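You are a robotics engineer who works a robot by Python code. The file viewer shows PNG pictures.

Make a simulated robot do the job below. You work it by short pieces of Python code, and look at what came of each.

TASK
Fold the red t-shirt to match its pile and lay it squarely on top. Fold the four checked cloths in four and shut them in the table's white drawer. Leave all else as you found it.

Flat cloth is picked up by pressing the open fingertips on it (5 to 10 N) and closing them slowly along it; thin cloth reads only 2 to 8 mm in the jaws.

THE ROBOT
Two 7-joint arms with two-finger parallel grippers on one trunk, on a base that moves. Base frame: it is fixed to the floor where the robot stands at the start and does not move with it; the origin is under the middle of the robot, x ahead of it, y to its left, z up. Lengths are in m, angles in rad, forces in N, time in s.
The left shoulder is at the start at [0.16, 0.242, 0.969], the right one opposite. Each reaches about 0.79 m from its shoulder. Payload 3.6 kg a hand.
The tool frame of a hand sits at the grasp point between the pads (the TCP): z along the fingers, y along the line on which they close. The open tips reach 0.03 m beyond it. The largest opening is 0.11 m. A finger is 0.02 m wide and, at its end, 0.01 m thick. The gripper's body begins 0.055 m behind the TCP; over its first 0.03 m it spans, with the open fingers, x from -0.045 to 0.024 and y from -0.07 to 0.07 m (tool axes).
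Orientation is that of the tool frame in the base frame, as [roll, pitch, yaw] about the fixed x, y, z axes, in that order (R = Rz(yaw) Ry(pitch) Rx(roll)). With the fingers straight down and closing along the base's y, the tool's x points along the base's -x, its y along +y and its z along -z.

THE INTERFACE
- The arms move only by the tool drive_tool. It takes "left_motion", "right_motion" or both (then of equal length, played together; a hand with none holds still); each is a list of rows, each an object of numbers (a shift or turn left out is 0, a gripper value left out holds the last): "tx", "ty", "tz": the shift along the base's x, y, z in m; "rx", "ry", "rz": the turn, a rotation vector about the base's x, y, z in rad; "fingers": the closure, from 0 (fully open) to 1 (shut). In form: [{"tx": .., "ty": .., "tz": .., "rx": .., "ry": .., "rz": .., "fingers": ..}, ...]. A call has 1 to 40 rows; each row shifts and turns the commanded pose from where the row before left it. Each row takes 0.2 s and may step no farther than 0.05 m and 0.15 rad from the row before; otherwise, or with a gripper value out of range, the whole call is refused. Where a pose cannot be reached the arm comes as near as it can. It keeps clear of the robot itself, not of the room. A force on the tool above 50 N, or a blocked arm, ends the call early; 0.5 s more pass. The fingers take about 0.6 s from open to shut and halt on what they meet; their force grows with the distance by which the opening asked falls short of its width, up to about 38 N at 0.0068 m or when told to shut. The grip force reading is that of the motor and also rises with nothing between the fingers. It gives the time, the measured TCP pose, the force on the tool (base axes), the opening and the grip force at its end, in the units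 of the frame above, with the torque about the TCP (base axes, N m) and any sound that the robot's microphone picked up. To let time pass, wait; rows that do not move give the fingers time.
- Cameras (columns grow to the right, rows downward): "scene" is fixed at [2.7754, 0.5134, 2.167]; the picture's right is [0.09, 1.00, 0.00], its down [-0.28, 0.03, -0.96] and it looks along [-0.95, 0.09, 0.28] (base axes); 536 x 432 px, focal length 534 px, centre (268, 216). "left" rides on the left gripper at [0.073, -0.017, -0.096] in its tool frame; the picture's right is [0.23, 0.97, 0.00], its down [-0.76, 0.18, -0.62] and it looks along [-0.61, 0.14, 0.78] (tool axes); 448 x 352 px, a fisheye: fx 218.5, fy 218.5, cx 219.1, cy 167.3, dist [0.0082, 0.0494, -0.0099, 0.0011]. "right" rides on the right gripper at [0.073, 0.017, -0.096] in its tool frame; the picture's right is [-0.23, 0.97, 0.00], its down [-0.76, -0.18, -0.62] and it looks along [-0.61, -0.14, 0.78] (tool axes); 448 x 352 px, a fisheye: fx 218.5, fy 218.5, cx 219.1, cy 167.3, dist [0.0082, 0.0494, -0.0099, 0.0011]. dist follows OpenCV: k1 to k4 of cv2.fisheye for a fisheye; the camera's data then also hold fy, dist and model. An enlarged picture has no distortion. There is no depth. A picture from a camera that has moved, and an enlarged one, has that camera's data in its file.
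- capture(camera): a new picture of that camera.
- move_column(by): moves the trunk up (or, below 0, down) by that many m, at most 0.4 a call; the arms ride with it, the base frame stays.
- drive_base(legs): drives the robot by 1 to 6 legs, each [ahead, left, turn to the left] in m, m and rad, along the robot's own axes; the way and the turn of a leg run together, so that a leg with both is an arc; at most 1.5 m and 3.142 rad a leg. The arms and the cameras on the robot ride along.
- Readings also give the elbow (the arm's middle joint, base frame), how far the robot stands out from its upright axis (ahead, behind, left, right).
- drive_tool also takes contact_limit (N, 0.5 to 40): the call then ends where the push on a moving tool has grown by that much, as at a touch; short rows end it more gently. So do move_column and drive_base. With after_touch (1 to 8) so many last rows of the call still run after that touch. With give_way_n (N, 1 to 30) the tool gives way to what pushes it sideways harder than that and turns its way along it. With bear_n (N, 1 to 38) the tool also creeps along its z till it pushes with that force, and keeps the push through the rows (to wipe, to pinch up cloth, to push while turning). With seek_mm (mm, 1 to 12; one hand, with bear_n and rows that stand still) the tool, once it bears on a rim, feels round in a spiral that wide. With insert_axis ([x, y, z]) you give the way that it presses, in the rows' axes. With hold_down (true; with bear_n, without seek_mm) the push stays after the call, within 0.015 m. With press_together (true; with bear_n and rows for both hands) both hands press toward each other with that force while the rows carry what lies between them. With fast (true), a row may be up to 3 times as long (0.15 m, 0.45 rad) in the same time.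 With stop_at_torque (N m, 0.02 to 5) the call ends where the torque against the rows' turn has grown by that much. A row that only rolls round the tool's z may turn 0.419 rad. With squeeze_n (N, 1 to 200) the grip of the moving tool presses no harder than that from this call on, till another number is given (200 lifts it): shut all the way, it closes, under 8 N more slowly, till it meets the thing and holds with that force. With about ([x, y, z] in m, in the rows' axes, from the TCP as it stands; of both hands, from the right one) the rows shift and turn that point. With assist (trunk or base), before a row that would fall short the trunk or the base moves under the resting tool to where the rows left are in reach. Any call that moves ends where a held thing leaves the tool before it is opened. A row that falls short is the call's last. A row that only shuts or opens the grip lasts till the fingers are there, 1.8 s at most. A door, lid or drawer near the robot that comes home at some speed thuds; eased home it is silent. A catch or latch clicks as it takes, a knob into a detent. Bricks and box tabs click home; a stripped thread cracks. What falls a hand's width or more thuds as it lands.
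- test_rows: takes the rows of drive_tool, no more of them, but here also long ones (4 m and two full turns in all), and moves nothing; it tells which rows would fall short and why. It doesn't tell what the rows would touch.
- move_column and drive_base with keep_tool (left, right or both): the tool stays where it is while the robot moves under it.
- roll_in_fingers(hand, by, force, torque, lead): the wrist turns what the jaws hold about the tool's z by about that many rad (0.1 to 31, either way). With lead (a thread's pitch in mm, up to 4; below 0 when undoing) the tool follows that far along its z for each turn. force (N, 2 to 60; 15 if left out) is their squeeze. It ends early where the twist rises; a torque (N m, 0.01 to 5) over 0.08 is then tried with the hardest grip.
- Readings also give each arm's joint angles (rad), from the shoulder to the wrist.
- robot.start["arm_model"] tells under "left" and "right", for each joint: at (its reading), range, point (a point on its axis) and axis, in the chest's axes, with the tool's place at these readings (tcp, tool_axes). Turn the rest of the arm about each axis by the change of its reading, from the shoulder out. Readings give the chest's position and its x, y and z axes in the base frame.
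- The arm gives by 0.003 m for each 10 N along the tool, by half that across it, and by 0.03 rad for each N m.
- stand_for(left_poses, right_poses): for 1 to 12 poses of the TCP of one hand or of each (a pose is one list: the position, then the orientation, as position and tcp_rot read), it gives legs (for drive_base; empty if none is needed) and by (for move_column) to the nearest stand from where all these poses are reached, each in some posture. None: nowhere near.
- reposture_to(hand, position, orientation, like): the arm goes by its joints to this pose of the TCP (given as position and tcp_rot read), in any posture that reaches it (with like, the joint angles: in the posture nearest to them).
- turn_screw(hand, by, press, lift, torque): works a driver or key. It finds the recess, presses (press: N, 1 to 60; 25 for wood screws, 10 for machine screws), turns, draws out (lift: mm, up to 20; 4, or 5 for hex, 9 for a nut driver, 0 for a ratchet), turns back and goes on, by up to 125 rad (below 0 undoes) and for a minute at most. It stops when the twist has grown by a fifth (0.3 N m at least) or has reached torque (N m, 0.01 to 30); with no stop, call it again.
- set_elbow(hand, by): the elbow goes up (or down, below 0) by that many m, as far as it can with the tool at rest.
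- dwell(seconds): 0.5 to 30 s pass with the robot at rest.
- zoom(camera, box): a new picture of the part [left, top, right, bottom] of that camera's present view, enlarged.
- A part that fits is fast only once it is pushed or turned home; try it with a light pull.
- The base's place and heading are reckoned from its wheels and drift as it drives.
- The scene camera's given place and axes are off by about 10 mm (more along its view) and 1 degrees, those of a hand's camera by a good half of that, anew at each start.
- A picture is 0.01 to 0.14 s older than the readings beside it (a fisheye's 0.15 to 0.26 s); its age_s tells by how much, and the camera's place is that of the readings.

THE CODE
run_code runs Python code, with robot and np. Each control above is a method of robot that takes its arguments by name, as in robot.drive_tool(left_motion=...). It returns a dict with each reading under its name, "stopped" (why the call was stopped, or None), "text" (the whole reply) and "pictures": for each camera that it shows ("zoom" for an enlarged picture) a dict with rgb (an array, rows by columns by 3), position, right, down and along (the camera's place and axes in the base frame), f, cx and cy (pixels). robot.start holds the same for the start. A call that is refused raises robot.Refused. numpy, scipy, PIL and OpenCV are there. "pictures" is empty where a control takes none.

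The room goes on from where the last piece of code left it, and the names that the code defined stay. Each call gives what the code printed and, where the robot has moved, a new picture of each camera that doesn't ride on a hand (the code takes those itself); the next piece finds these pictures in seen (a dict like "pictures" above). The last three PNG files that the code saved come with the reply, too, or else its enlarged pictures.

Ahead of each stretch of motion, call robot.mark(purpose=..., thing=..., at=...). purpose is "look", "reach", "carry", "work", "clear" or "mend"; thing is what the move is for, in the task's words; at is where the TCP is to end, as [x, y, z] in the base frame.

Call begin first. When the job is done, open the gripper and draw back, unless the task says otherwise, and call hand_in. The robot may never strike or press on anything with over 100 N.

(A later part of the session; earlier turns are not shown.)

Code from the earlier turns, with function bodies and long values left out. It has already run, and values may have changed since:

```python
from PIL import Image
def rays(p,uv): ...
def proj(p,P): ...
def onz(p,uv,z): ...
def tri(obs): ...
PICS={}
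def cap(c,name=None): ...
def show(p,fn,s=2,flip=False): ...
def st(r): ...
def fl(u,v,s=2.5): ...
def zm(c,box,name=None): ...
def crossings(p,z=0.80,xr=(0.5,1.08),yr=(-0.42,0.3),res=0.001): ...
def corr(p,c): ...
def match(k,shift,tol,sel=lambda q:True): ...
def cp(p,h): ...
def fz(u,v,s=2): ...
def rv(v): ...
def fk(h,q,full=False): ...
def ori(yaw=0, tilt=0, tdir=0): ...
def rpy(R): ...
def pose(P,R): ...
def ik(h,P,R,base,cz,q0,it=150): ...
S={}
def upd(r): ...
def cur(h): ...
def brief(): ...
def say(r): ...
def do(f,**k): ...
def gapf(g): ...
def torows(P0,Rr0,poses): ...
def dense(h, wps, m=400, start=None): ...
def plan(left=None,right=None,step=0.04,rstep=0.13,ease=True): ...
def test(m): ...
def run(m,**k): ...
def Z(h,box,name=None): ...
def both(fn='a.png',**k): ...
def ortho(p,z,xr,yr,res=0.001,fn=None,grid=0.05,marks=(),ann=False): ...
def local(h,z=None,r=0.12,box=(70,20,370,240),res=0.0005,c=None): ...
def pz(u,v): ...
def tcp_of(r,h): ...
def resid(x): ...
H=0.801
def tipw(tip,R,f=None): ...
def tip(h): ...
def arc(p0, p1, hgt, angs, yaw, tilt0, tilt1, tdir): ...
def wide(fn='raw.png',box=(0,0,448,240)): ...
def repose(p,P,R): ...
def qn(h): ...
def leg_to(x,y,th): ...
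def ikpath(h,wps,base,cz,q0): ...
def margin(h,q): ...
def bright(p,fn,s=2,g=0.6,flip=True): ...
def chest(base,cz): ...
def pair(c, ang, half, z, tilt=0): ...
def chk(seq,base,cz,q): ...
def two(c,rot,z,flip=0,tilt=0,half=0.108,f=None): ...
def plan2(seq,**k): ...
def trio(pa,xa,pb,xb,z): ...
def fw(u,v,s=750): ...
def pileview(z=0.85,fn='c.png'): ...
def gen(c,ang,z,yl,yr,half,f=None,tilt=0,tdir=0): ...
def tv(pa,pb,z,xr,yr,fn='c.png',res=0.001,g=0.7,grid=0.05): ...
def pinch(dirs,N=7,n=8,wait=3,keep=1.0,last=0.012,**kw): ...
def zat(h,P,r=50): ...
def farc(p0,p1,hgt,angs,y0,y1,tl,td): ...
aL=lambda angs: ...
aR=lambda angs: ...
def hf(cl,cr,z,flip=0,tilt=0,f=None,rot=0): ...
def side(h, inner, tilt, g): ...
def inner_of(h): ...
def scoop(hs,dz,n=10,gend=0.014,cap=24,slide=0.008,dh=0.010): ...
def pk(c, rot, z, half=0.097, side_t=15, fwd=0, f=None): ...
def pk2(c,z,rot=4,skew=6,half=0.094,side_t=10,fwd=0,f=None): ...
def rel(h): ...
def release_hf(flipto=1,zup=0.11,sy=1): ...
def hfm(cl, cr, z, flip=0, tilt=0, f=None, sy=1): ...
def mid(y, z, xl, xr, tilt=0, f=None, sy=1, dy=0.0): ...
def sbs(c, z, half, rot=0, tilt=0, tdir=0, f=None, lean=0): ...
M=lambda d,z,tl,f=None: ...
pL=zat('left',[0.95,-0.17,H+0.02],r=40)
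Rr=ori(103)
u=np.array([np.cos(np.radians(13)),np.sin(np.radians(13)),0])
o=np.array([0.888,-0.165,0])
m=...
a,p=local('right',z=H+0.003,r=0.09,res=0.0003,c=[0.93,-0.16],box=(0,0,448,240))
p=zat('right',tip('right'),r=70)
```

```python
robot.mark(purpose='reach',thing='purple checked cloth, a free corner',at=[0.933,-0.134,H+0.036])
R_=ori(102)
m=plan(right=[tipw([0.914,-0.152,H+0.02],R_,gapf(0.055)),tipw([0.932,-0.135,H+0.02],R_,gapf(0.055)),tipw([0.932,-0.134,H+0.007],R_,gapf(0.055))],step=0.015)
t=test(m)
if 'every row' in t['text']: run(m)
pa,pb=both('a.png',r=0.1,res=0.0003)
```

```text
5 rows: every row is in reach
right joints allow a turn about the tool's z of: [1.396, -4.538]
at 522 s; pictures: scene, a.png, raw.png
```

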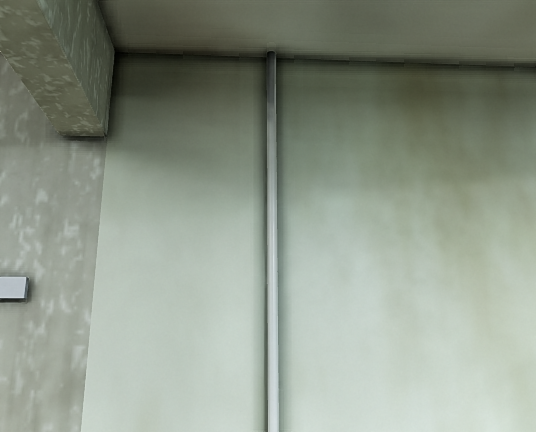

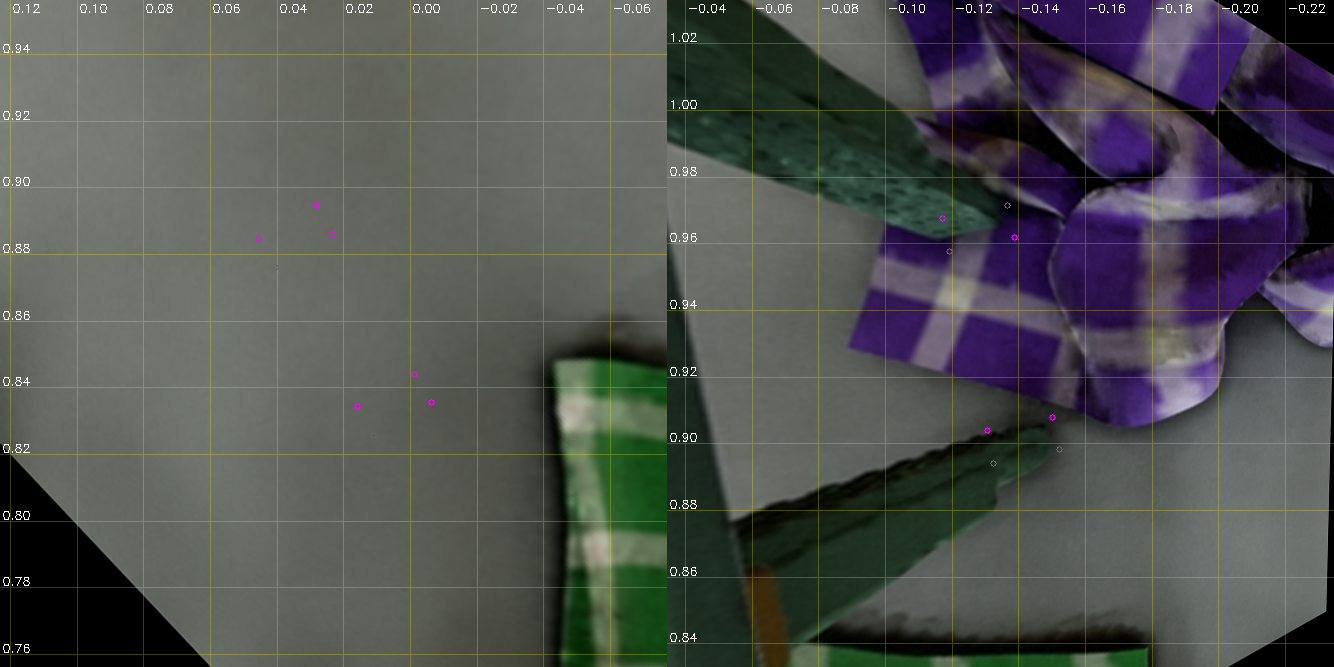

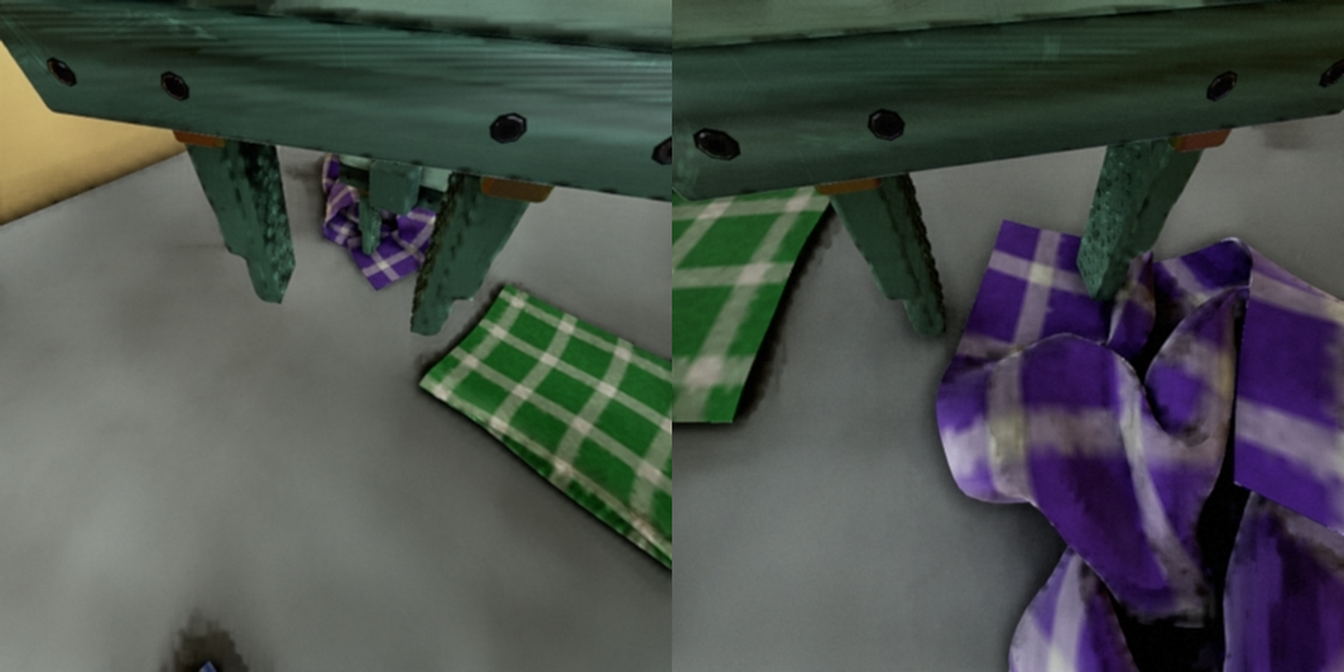

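```python
R_=ori(85)
m=plan(right=[tipw([0.932,-0.1245,H+0.006],R_,None)],step=0.01)
run(m)
r=pinch({'right':None},N=6,n=9,wait=2)
brief()
pa,pb=both('a.png',r=0.1,res=0.0003)
```

```text
right joints allow a turn about the tool's z of: [1.222, -4.887]
right joints allow a turn about the tool's z of: [1.222, -4.887]
left [0.856  0.0233 0.9808] z [ 0.13 -0.11 -0.98] yaw -59.8 F [0.7, 0.1, 0.6] gap 0.0486 grip 0.1 q [ 2.14  0.55 -1.63  1.62  2.32 -1.79  0.6 ] el [0.67 0.29 1.14]
right [ 0.9322 -0.1237  0.8367] z [ 0. -0. -1.] yaw 85.1 F [0.8, -1.1, 6.1] gap 0.0022 grip 38.0 q [ 1.85 -0.01 -1.72  0.79 -2.01  1.76  1.9 ] el [ 0.71 -0.3   1.06]
t 526.2 base [0.2787, -0.0883, -0.008] chest [0.3796, -0.0927, 1.066] stopped None
at 526 s; pictures: scene, a.png, raw.png
```

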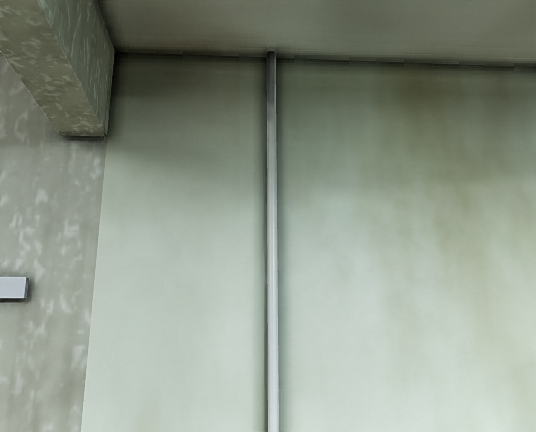

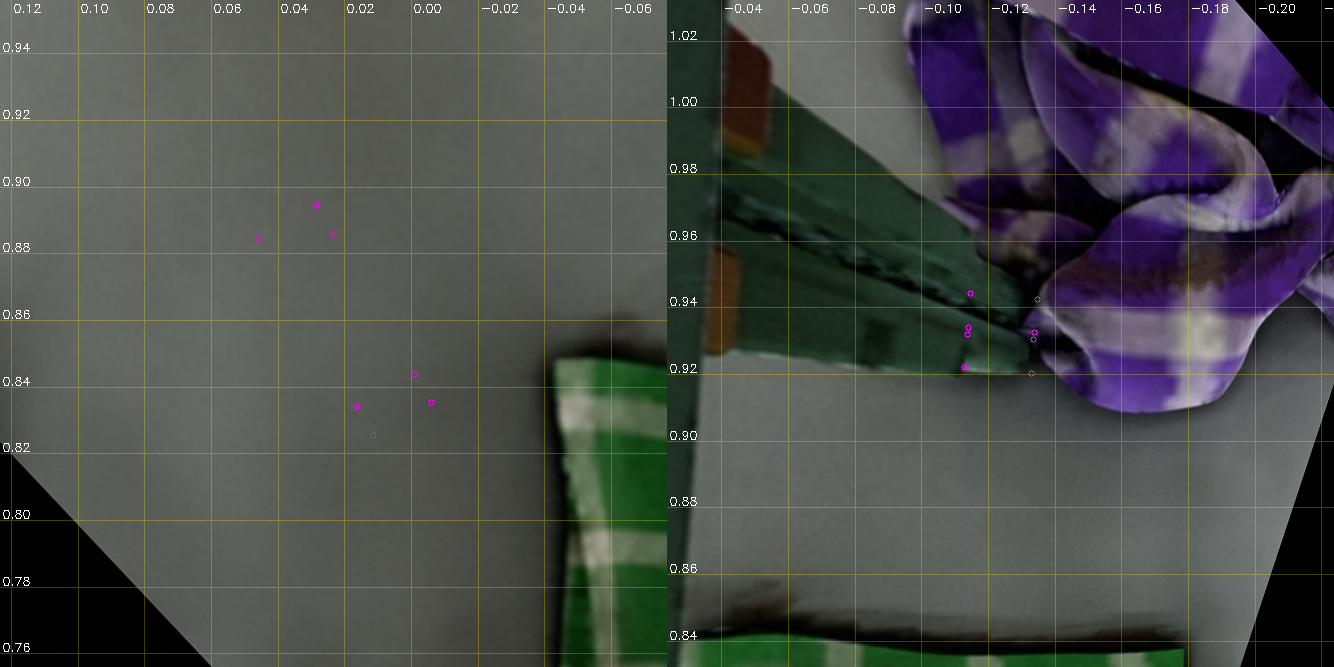

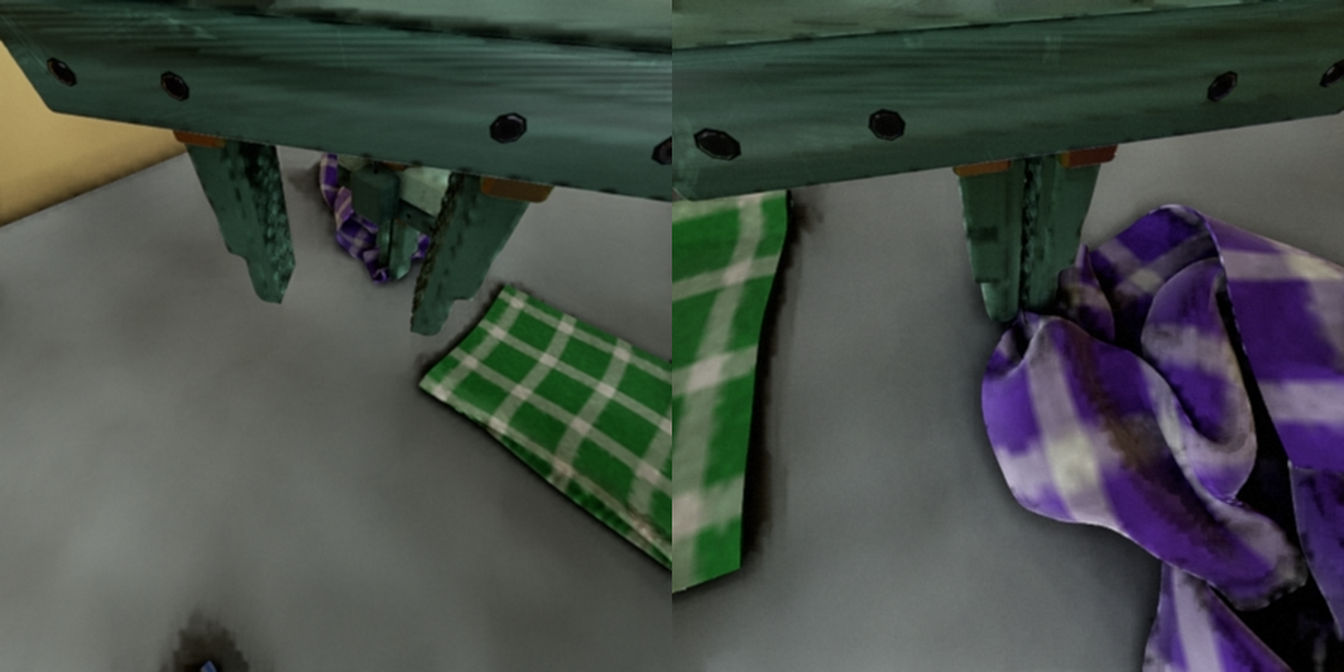

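```python
for tl in (20,35,50):
    m=plan(right=[tipw([0.935,-0.125,H+0.12],ori(85,tl*0.3,0)),tipw([0.92,-0.11,H+0.42],ori(85,tl,0))],
       left=[(np.array([0.86,0.12,1.01]),ori(-75,35,-75),gapf(0.06)),(np.array([0.88,0.20,1.04]),ori(-90,60,-90),gapf(0.07))],step=0.035)
    t=test(m)
print(S['trunk travel left (down, up)'])
```

```text
14 rows: right hand would fall short: row 13, 14 (row 13: the arm is stretched; short by 0.021 m and 0.017 rad; the last pose is in reach with the trunk moved by 0.1 m; with assist the robot looks for a place from which the rows are in reach)
14 rows: every row is in reach
14 rows: every row is in reach
[-0.179, 0.584]
at 526 s; pictures: scene
```

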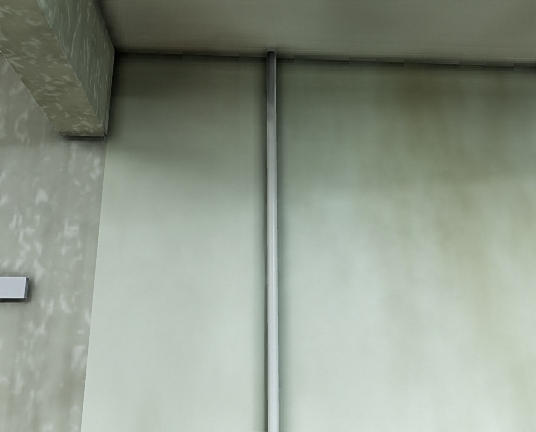

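```python
robot.mark(purpose='work',thing='purple checked cloth, lift by a corner to open it out',at=[0.903,-0.11,H+0.445])
tl=35
m=plan(right=[tipw([0.935,-0.125,H+0.12],ori(85,tl*0.3,0)),tipw([0.92,-0.11,H+0.42],ori(85,tl,0))],
       left=[(np.array([0.86,0.12,1.01]),ori(-75,35,-75),gapf(0.06)),(np.array([0.88,0.20,1.04]),ori(-90,60,-90),gapf(0.07))],step=0.033)
run(m); brief()
pa,pb=wide()
```

```text
left joints allow a turn about the tool's z of: [3.142, -3.316] | right joints allow a turn about the tool's z of: [1.222, -4.887]
left [0.8804 0.2001 1.0404] z [ 0.   -0.87 -0.5 ] yaw -89.8 F [1.2, 0.5, 1.5] gap 0.0696 grip 0.1 q [ 1.52  0.85 -0.65  1.18  2.86 -2.13 -0.35] el [0.62 0.37 1.01]
right [ 0.9026 -0.1108  1.2424] z [ 0.57 -0.   -0.82] yaw 84.0 F [0.1, -0.3, -0.5] gap 0.0022 grip 37.9 q [ 2.58  0.01 -1.62  0.88 -2.08  1.96  1.88] el [ 0.63 -0.31  1.27]
t 530.3 base [0.2787, -0.0883, -0.008] chest [0.3798, -0.0925, 1.0669] stopped None
at 530 s; pictures: scene, raw.png
```

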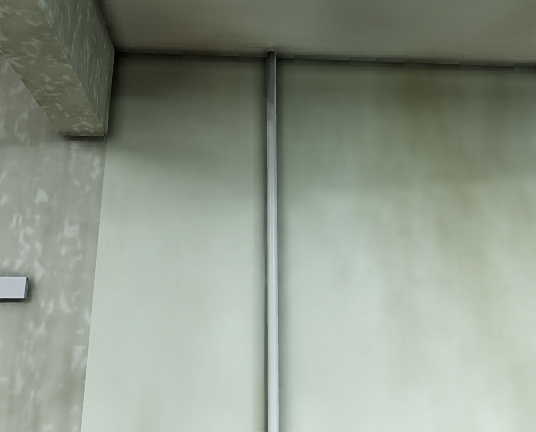

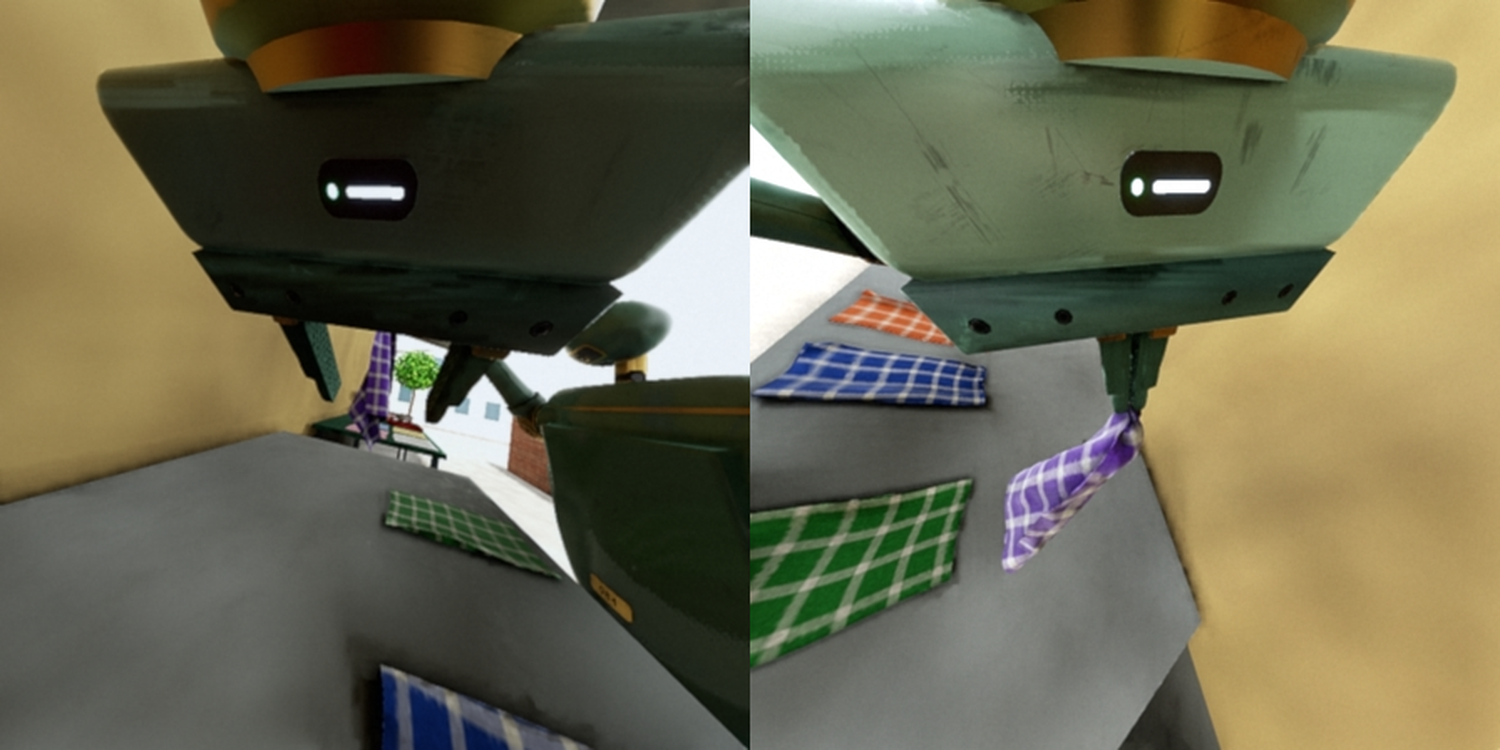

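```python
pL=zat('left',[0.93,-0.11,1.0],r=45); pR=zat('right',[0.92,-0.11,1.07],r=62)
def two(pL,pR,fn='a.png',g=0.65,s=800):
    ims=[np.array(Image.fromarray((255*(p['rgb']/255.)**g).astype(np.uint8)).resize((s,int(s*p['rgb'].shape[0]/p['rgb'].shape[1])),Image.LANCZOS).rotate(180)) for p in(pL,pR)]
    n=min(i.shape[0] for i in ims); Image.fromarray(np.hstack([i[:n] for i in ims])).save(fn)
two(pL,pR); print(pL['rgb'].shape,pR['rgb'].shape,pL['f'],pR['f'])
```

```text
(448, 448, 3) (448, 448, 3) 1013.5 516.1
at 533 s; pictures: a.png
```

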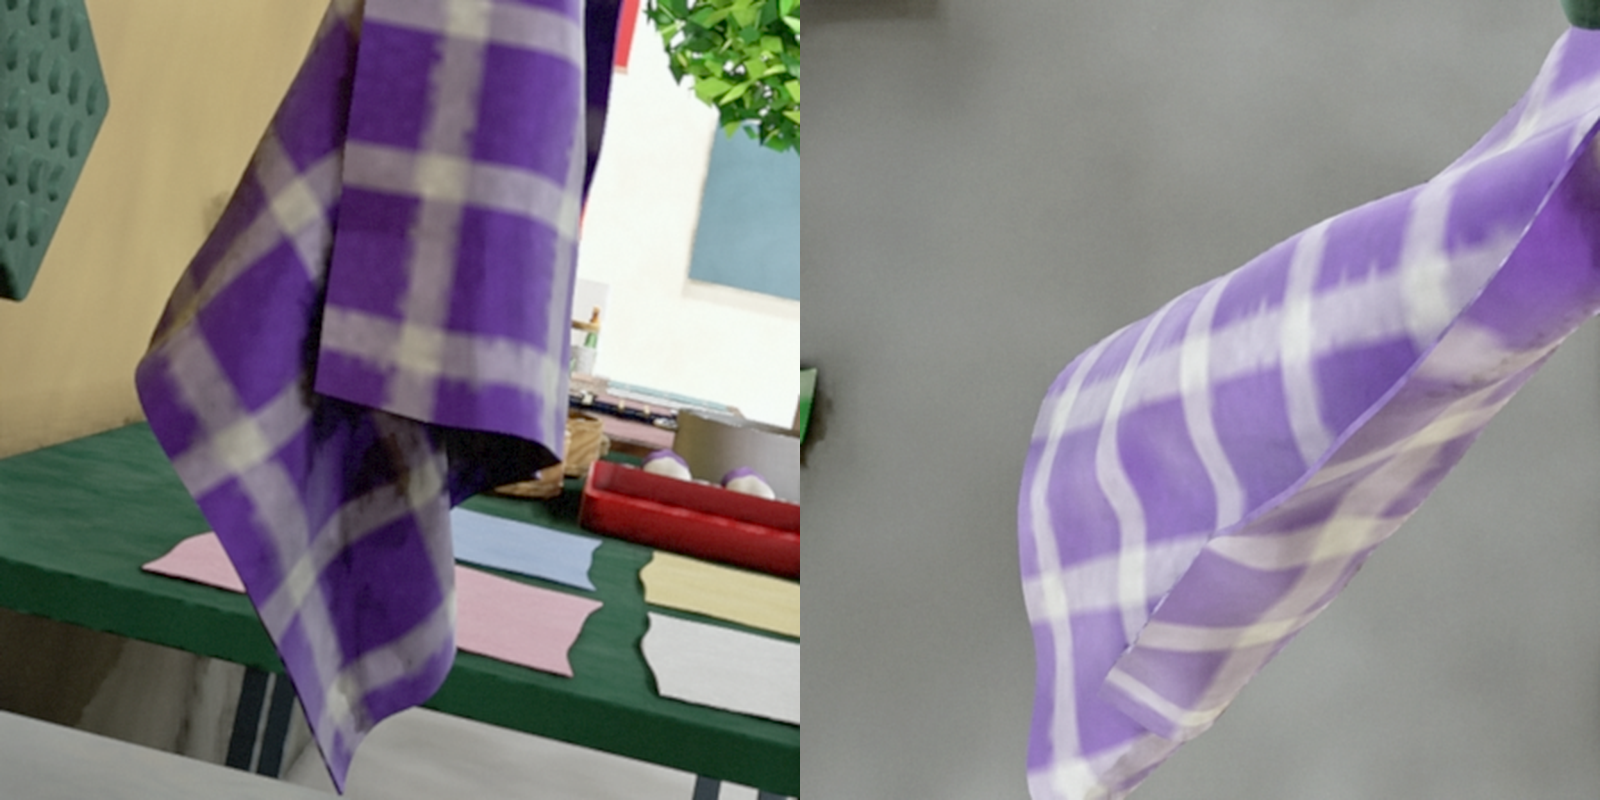

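```python
def uvof(p,xy,s=800,off=0):
    k=p['rgb'].shape[1]/s
    return np.array([p['rgb'].shape[1]-1-(xy[0]-off)*k,p['rgb'].shape[0]-1-xy[1]*k])
def ony(p,uv,y):
    d=rays(p,uv)[0]; return p['position']+d*(y-p['position'][1])/d[1]
for nm,xy in dict(B=(315,390),curlB=(562,460),curlD=(138,372),C=(342,793),up=(365,0)).items():
    print(nm,[ony(pL,uvof(pL,xy),y).round(3) for y in(-0.08,-0.11,-0.14)])
a=ony(pL,uvof(pL,(440,178)),-0.09); b=ony(pL,uvof(pL,(418,350)),-0.09); print(np.linalg.norm(a-b), pL['position'],pR['position'])
for nm,xy in dict(D=(1103,683),curlD=(1180,735),side=(1020,520)).items():
    print(nm,[onz(pR,uvof(pR,xy,off=800),z)[0].round(3) for z in(0.94,0.97,1.0)])
```

```text
B [array([ 0.942, -0.08 ,  0.995]), array([ 0.948, -0.11 ,  0.992]), array([ 0.953, -0.14 ,  0.99 ])]
curlB [array([ 0.886, -0.08 ,  0.991]), array([ 0.888, -0.11 ,  0.989]), array([ 0.889, -0.14 ,  0.986])]
curlD [array([ 0.982, -0.08 ,  0.99 ]), array([ 0.991, -0.11 ,  0.988]), array([ 0.999, -0.14 ,  0.985])]
C [array([ 0.919, -0.08 ,  0.915]), array([ 0.923, -0.11 ,  0.906]), array([ 0.927, -0.14 ,  0.898])]
up [array([ 0.949, -0.08 ,  1.081]), array([ 0.955, -0.11 ,  1.086]), array([ 0.961, -0.14 ,  1.09 ])]
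0.03866933686872555 [0.86717449 0.31737316 1.02481989] [ 0.82845083 -0.17821488  1.30322565]
D [array([ 0.915, -0.162,  0.94 ]), array([ 0.908, -0.163,  0.97 ]), array([ 0.901, -0.164,  1.   ])]
curlD [array([ 0.935, -0.179,  0.94 ]), array([ 0.926, -0.179,  0.97 ]), array([ 0.917, -0.179,  1.   ])]
side [array([ 0.893, -0.119,  0.94 ]), array([ 0.888, -0.124,  0.97 ]), array([ 0.882, -0.128,  1.   ])]
at 533 s; pictures: none, as the robot has not moved
```

```python
base=S['robot x, y, heading']; cz=S['chest position'][2]; q={h:S[h+'_joint angles'] for h in('left','right')}
print(robot.start['arm_model']['left'])
for td,tl in((-90,60),(-90,75),(-65,60),(-65,75),(-45,70)):
    a=np.radians(td); d=np.array([np.cos(a),np.sin(a),0]); B=np.array([0.91,-0.09,1.01]); RL=ori(td,tl,td); RR=ori(85+180+td,35,0)
    print(td,tl)
    seq=[((B-0.16*RL[:,2],RL,None),tipw([0.92,-0.11,H+0.42],RR)),((B-0.02*RL[:,2],RL,None),tipw([0.92,-0.11,H+0.42],RR)),
         (tipw([0.86,0.05,H+0.33],ori(-90,40,-90)),tipw([0.86,-0.14,H+0.36],ori(178,25,0))),(tipw([0.82,0.05,H+0.31],ori(-90,20,-90)),tipw([0.82,-0.17,H+0.31],ori(178,15,0)))]
    chk(seq,base,cz,q)
```

```text
{'at': [2.05687, 0.56426, -1.47201, 1.9422, 2.38342, -2.06106, 2.08183], 'range': [[-1.15192, 2.96706], [-0.40143, 2.56563], [-2.56563, 2.56563], [0.03491, 2.51327], [-2.86234, 2.86234], [-2.86234, 2.86234], [-3.00197, 3.00197]], 'point': [[0.0192, 0.1738, 0.0], [0.0192, 0.2418, 0.0], [0.0891, 0.2918, 0.037], [0.2646, 0.3841, 0.1332], [0.3008, 0.2996, 0.1631], [0.3251, 0.1082, 0.1964], [0.3468, 0.1079, 0.1459]], 'axis': [[0.0, -1.0, 0.0001], [-0.4679, 0.0001, 0.8838], [-0.7468, -0.5347, -0.3953], [0.5122, -0.0835, -0.8548], [-0.1242, 0.9776, -0.1699], [-0.8902, 0.4264, 0.1604], [-0.3941, 0.0044, 0.9191]], 'slides': [False, False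, False, False, False, False, False], 'tcp': [0.4, 0.1073, 0.0218], 'tool_axes': [[-0.9191, 0.0009, -0.3941], [0.0026, 1.0, -0.0037], [0.3941, -0.0044, -0.9191]]}
-90 60
   left [(0.0, 0.29), (0.0, 0.61), (0.0, 0.09), (0.004, 0.02)] [ 2.22  0.62 -1.27  1.44  2.84 -2.25  0.26]
   right [(0.0, 0.32), (0.0, 0.32), (0.0, 0.34), (0.0, 0.39)] [ 2.58  0.36 -1.71  1.51 -1.81  1.99  0.5 ]
-90 75
   left [(0.0, 0.24), (0.0, 0.56), (0.0, 0.09), (0.004, 0.02)] [ 2.22  0.62 -1.27  1.44  2.84 -2.25  0.26]
   right [(0.0, 0.32), (0.0, 0.32), (0.0, 0.34), (0.0, 0.39)] [ 2.58  0.36 -1.71  1.51 -1.81  1.99  0.5 ]
-65 60
   left [(0.0, 0.63), (0.0, 0.82), (0.0, 0.08), (0.004, 0.02)] [ 2.22  0.62 -1.27  1.44  2.84 -2.25  0.26]
   right [(0.0, 0.31), (0.0, 0.31), (0.0, 0.34), (0.0, 0.39)] [ 2.58  0.36 -1.71  1.51 -1.8   1.99  0.5 ]
-65 75
   left [(0.0, 0.51), (0.0, 0.75), (0.0, 0.08), (0.004, 0.02)] [ 2.22  0.62 -1.27  1.44  2.84 -2.25  0.26]
   right [(0.0, 0.31), (0.0, 0.31), (0.0, 0.34), (0.0, 0.39)] [ 2.58  0.36 -1.71  1.51 -1.8   1.99  0.5 ]
-45 70
   left [(0.0, 0.16), (0.0, 0.56), (0.0, 0.08), (0.004, 0.02)] [ 2.22  0.62 -1.27  1.44  2.84 -2.25  0.26]
   right [(0.0, 0.3), (0.0, 0.3), (0.0, 0.34), (0.0, 0.39)] [ 2.58  0.36 -1.71  1.51 -1.8   1.99  0.5 ]
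at 533 s; pictures: none, as the robot has not moved
```

```python
robot.mark(purpose='reach',thing='purple checked cloth, the neighbouring corner',at=[0.90,-0.09,1.01])
td,tl=-65,68
B=np.array([0.90,-0.09,1.0]); RL=ori(td,tl,td)
m=plan(left=[(B-0.15*RL[:,2],RL,gapf(0.06))],right=[tipw([0.92,-0.11,H+0.42],ori(142,35,0)),tipw([0.92,-0.11,H+0.42],ori(200,35,0))],step=0.03,rstep=0.14)
t=test(m)
if 'every row' in t['text']: run(m); brief()
import time; time.sleep(2)
pL=zat('left',[0.91,-0.11,1.0],r=60); pR=zat('right',[0.92,-0.11,1.05],r=62); two(pL,pR)
pa,pb=wide()
```

```text
16 rows: every row is in reach
left joints allow a turn about the tool's z of: [3.316, -3.84] | right joints allow a turn about the tool's z of: [3.142, -2.793]
left [0.8413 0.0368 1.0554] z [ 0.39 -0.84 -0.37] yaw -65.2 F [2.0, 0.3, 1.2] gap 0.0606 grip 0.0 q [ 1.27  0.84 -0.58  2.    1.97 -1.21  0.13] el [0.6  0.37 0.96]
right [ 0.9019 -0.1096  1.2453] z [ 0.57  0.   -0.82] yaw -163.7 F [0.7, -0.4, -0.1] gap 0.0022 grip 37.8 q [ 2.65 -0.   -1.77  0.87 -1.88  1.86 -0.09] el [ 0.62 -0.31  1.28]
t 537.4 base [0.2787, -0.0883, -0.008] chest [0.3797, -0.0925, 1.0669] stopped None
at 539 s; pictures: scene, a.png, raw.png
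```

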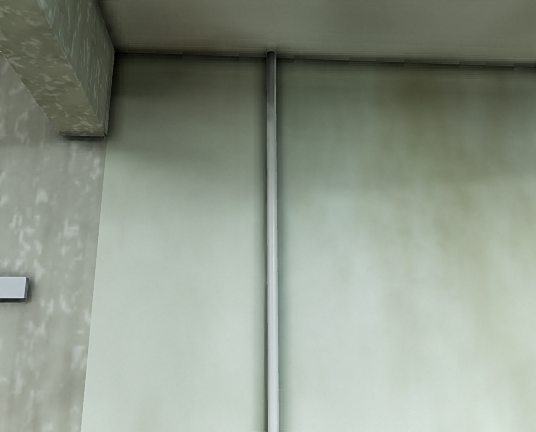

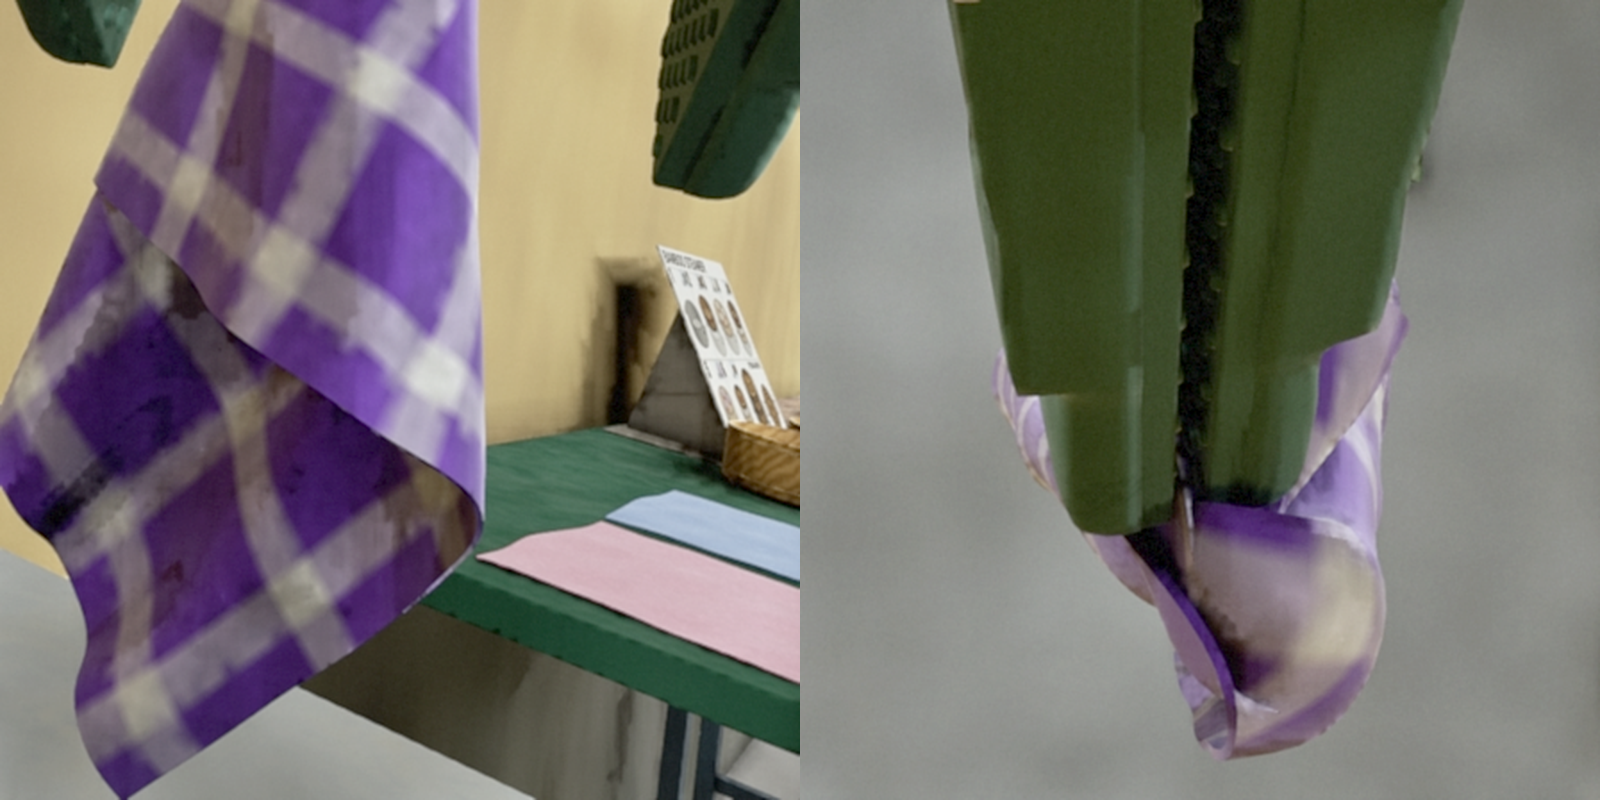

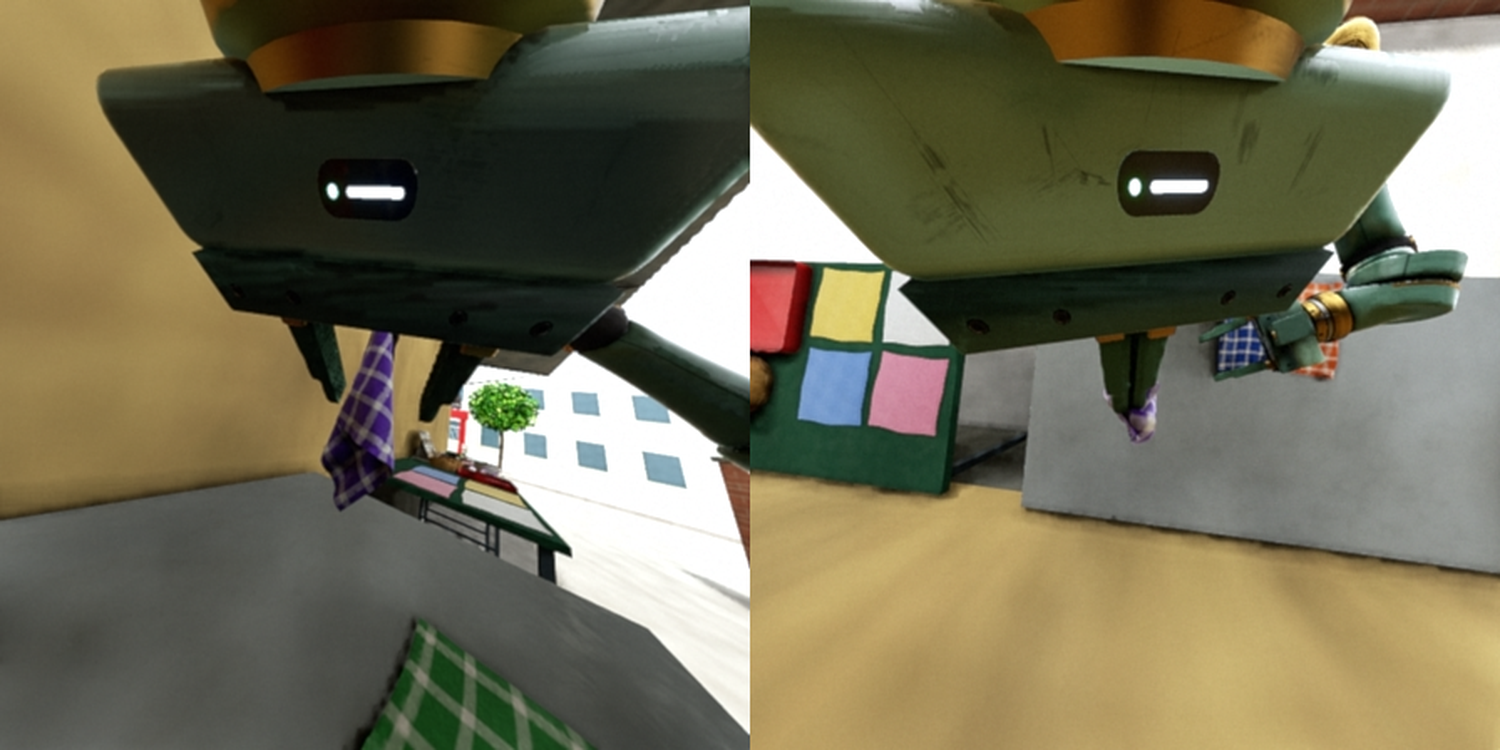

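```python
def disp(p,P,s=800,off=0):
    uv=proj(p,P); k=s/p['rgb'].shape[1]
    return np.stack([(p['rgb'].shape[1]-1-uv[:,0])*k+off,(p['rgb'].shape[0]-1-uv[:,1])*k],1)
pL=zat('left',[0.93,-0.10,1.01],r=62); pR=zat('right',[0.92,-0.11,1.05],r=40); two(pL,pR,g=0.55)
print(pL['position'],pR['position'],pL['f'])
PICS['hangL']=pL; PICS['hangR']=pR
for z in (0.9,1.0,1.1,1.2): print(z,disp(pL,[0.92,-0.11,z]).round(0),disp(pR,[0.92,-0.11,z],off=800).round(0))
```

```text
[0.78228877 0.13458261 1.02356377] [ 0.90830857 -0.1066171   1.36267559] 662.3
0.9 [[355. 931.]] [[1202.  360.]]
1.0 [[460. 404.]] [[1196.  374.]]
1.1 [[545. -23.]] [[1186.  400.]]
1.2 [[ 615. -375.]] [[1163.  456.]]
at 539 s; pictures: a.png
```

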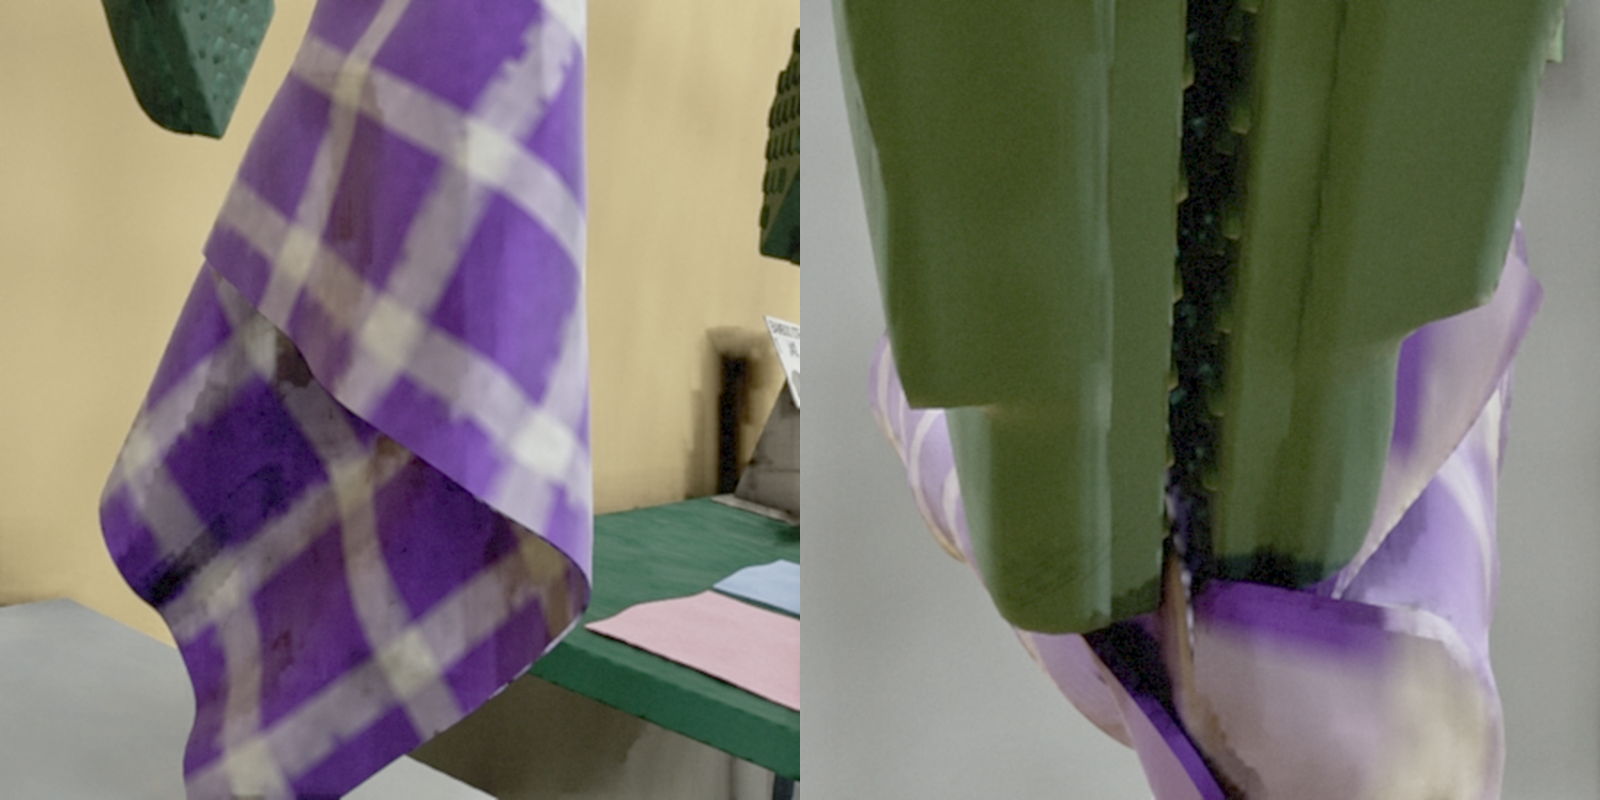

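```python
d=rays(pL,uvof(pL,(205,253)))[0]; print([(pL['position']+d*t_).round(3) for t_ in(0.24,0.26,0.28)])
m=plan(right=[tipw([0.92,-0.11,H+0.42],ori(262,35,0))],step=0.03,rstep=0.13)
t=test(m)
if 'every row' in t['text']: run(m); brief()
time.sleep(2.6)
pL=zat('left',[0.92,-0.10,1.01],r=62); pR=zat('right',[0.92,-0.11,1.05],r=62); two(pL,pR,g=0.55)
pa,pb=wide()
```

```text
[array([ 0.944, -0.043,  1.02 ]), array([ 0.957, -0.058,  1.02 ]), array([ 0.971, -0.073,  1.02 ])]
10 rows: every row is in reach
right joints allow a turn about the tool's z of: [4.363, -1.745]
left [0.8414 0.0369 1.0553] z [ 0.39 -0.84 -0.37] yaw -65.3 F [2.2, 0.3, 1.1] gap 0.0606 grip 0.1 q [ 1.27  0.84 -0.58  2.    1.97 -1.21  0.13] el [0.6  0.37 0.96]
right [ 0.9034 -0.1094  1.2454] z [ 0.57 -0.   -0.82] yaw -99.7 F [0.2, -0.1, -0.4] gap 0.0022 grip 37.8 q [ 2.67 -0.01 -1.83  0.86 -1.81  1.83 -1.18] el [ 0.61 -0.3   1.28]
t 541.5 base [0.2787, -0.0883, -0.008] chest [0.3797, -0.0925, 1.0669] stopped None
at 543 s; pictures: scene, a.png, raw.png
```

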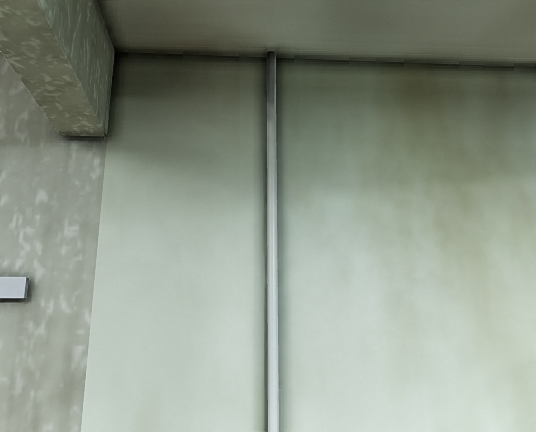

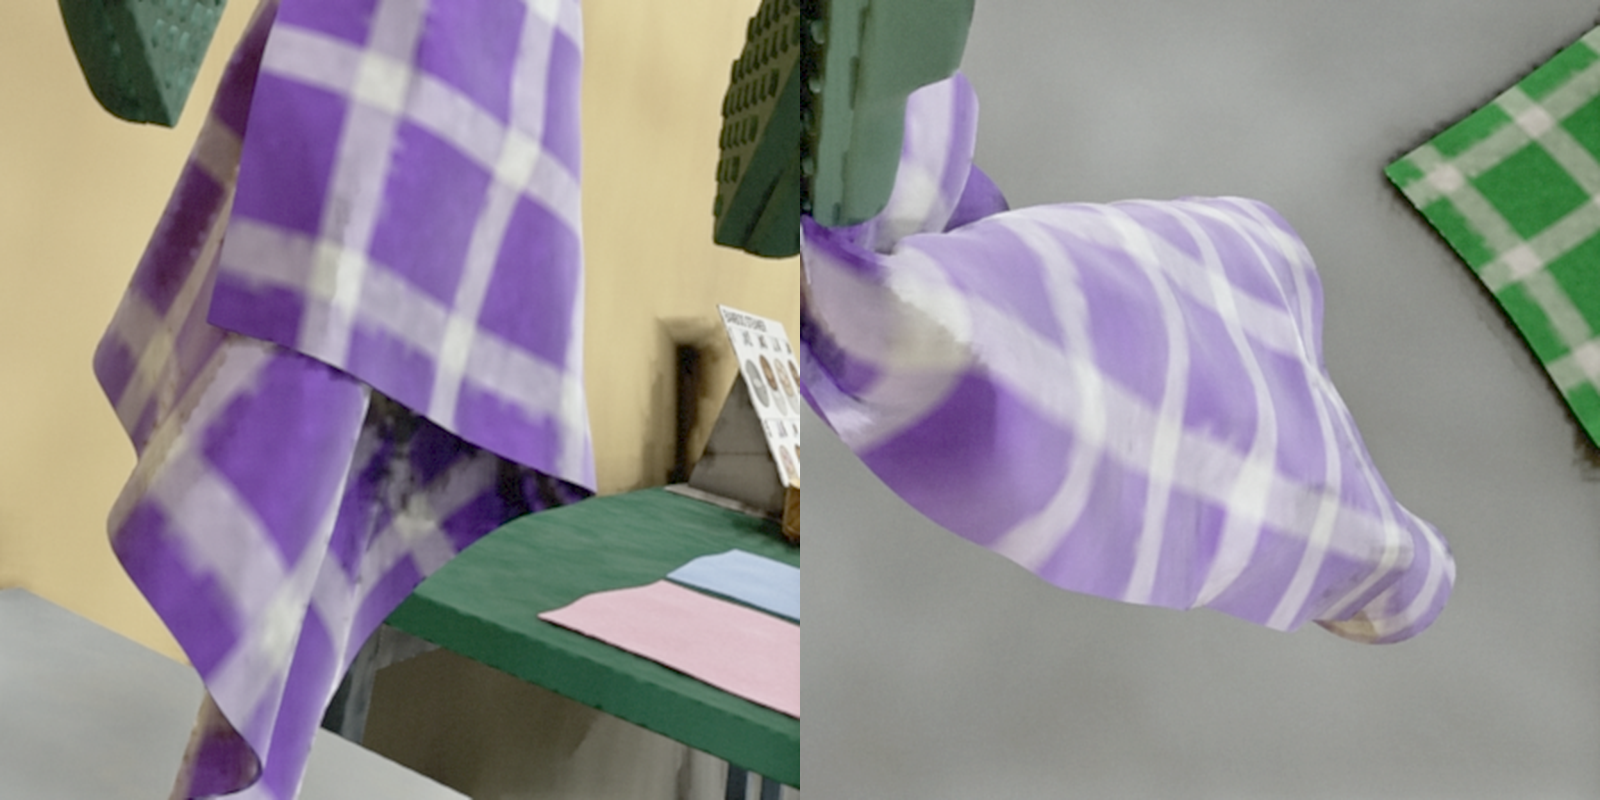

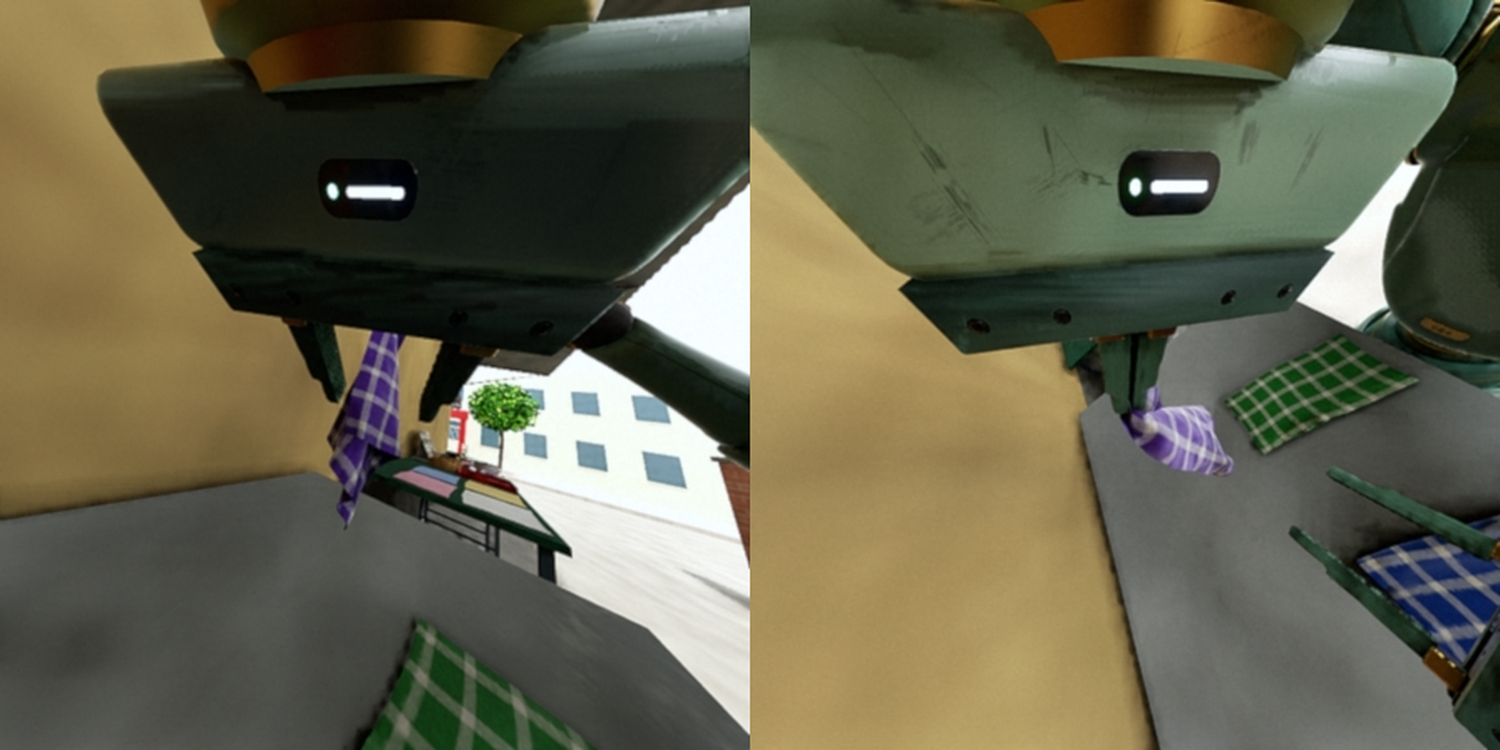

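```python
PICS['hangL2']=pL; PICS['hangR2']=pR
for nm,a,b in [('corner',(210,322),(1293,632)),('e1',(225,245),(1275,625)),('e2',(270,50),(1205,605)),('x11',(340,272),(1322,520)),('x12',(378,85),(1250,497)),('x21',(455,345),(1312,375)),('x22',(517,168),(1225,305)),('low',(275,625),(1400,560)),('lowcurl',(110,530),(1380,643))]:
    print(nm,tri([(pL,uvof(pL,a)),(pR,uvof(pR,b,off=800))]))
for xy in[(95,365),(150,365),(210,140),(160,480),(110,530),(275,625),(245,370),(365,395),(420,530),(595,490)]:
    d=rays(pL,uvof(pL,xy))[0]; print(xy,[(pL['position']+d*t_).round(3) for t_ in(0.24,0.27,0.30)])
```

```text
corner (array([ 0.9286, -0.0423,  1.0092]), [0.002, 0.002])
e1 (array([ 0.93  , -0.0445,  1.0227]), [0.001, 0.001])
e2 (array([ 0.9351, -0.052 ,  1.0615]), [0.0006, 0.0006])
x11 (array([ 0.9094, -0.0575,  1.0222]), [0.0013, 0.0013])
x12 (array([ 0.9157, -0.0656,  1.0594]), [0.0012, 0.0012])
x21 (array([ 0.8948, -0.0854,  1.0135]), [0.0038, 0.0038])
x22 (array([ 0.8989, -0.103 ,  1.0516]), [0.0023, 0.0023])
low (array([ 0.9016, -0.0452,  0.9668]), [0.0012, 0.0012])
lowcurl (array([ 0.9205, -0.0287,  0.9755]), [0.0032, 0.0032])
(95, 365) [array([ 0.947, -0.038,  0.997]), array([ 0.967, -0.06 ,  0.994]), array([ 0.988, -0.081,  0.99 ])]
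(150, 365) [array([ 0.94 , -0.045,  0.999]), array([ 0.959, -0.067,  0.996]), array([ 0.979, -0.09 ,  0.992])]
(210, 140) [array([ 0.94 , -0.046,  1.041]), array([ 0.96 , -0.068,  1.043]), array([ 0.979, -0.091,  1.046])]
(160, 480) [array([ 0.933, -0.047,  0.98 ]), array([ 0.951, -0.07 ,  0.975]), array([ 0.97 , -0.093,  0.97 ])]
(110, 530) [array([ 0.936, -0.042,  0.971]), array([ 0.956, -0.064,  0.965]), array([ 0.975, -0.086,  0.958])]
(275, 625) [array([ 0.91 , -0.059,  0.962]), array([ 0.926, -0.084,  0.955]), array([ 0.941, -0.108,  0.947])]
(245, 370) [array([ 0.926, -0.056,  1.001]), array([ 0.944, -0.08 ,  0.998]), array([ 0.962, -0.104,  0.996])]
(365, 395) [array([ 0.907, -0.069,  1.001]), array([ 0.923, -0.095,  0.999]), array([ 0.938, -0.12 ,  0.996])]
(420, 530) [array([ 0.893, -0.074,  0.982]), array([ 0.907, -0.1  ,  0.976]), array([ 0.921, -0.126,  0.971])]
(595, 490) [array([ 0.867, -0.088,  0.995]), array([ 0.877, -0.116,  0.991]), array([ 0.888, -0.144,  0.987])]
at 543 s; pictures: none, as the robot has not moved
```

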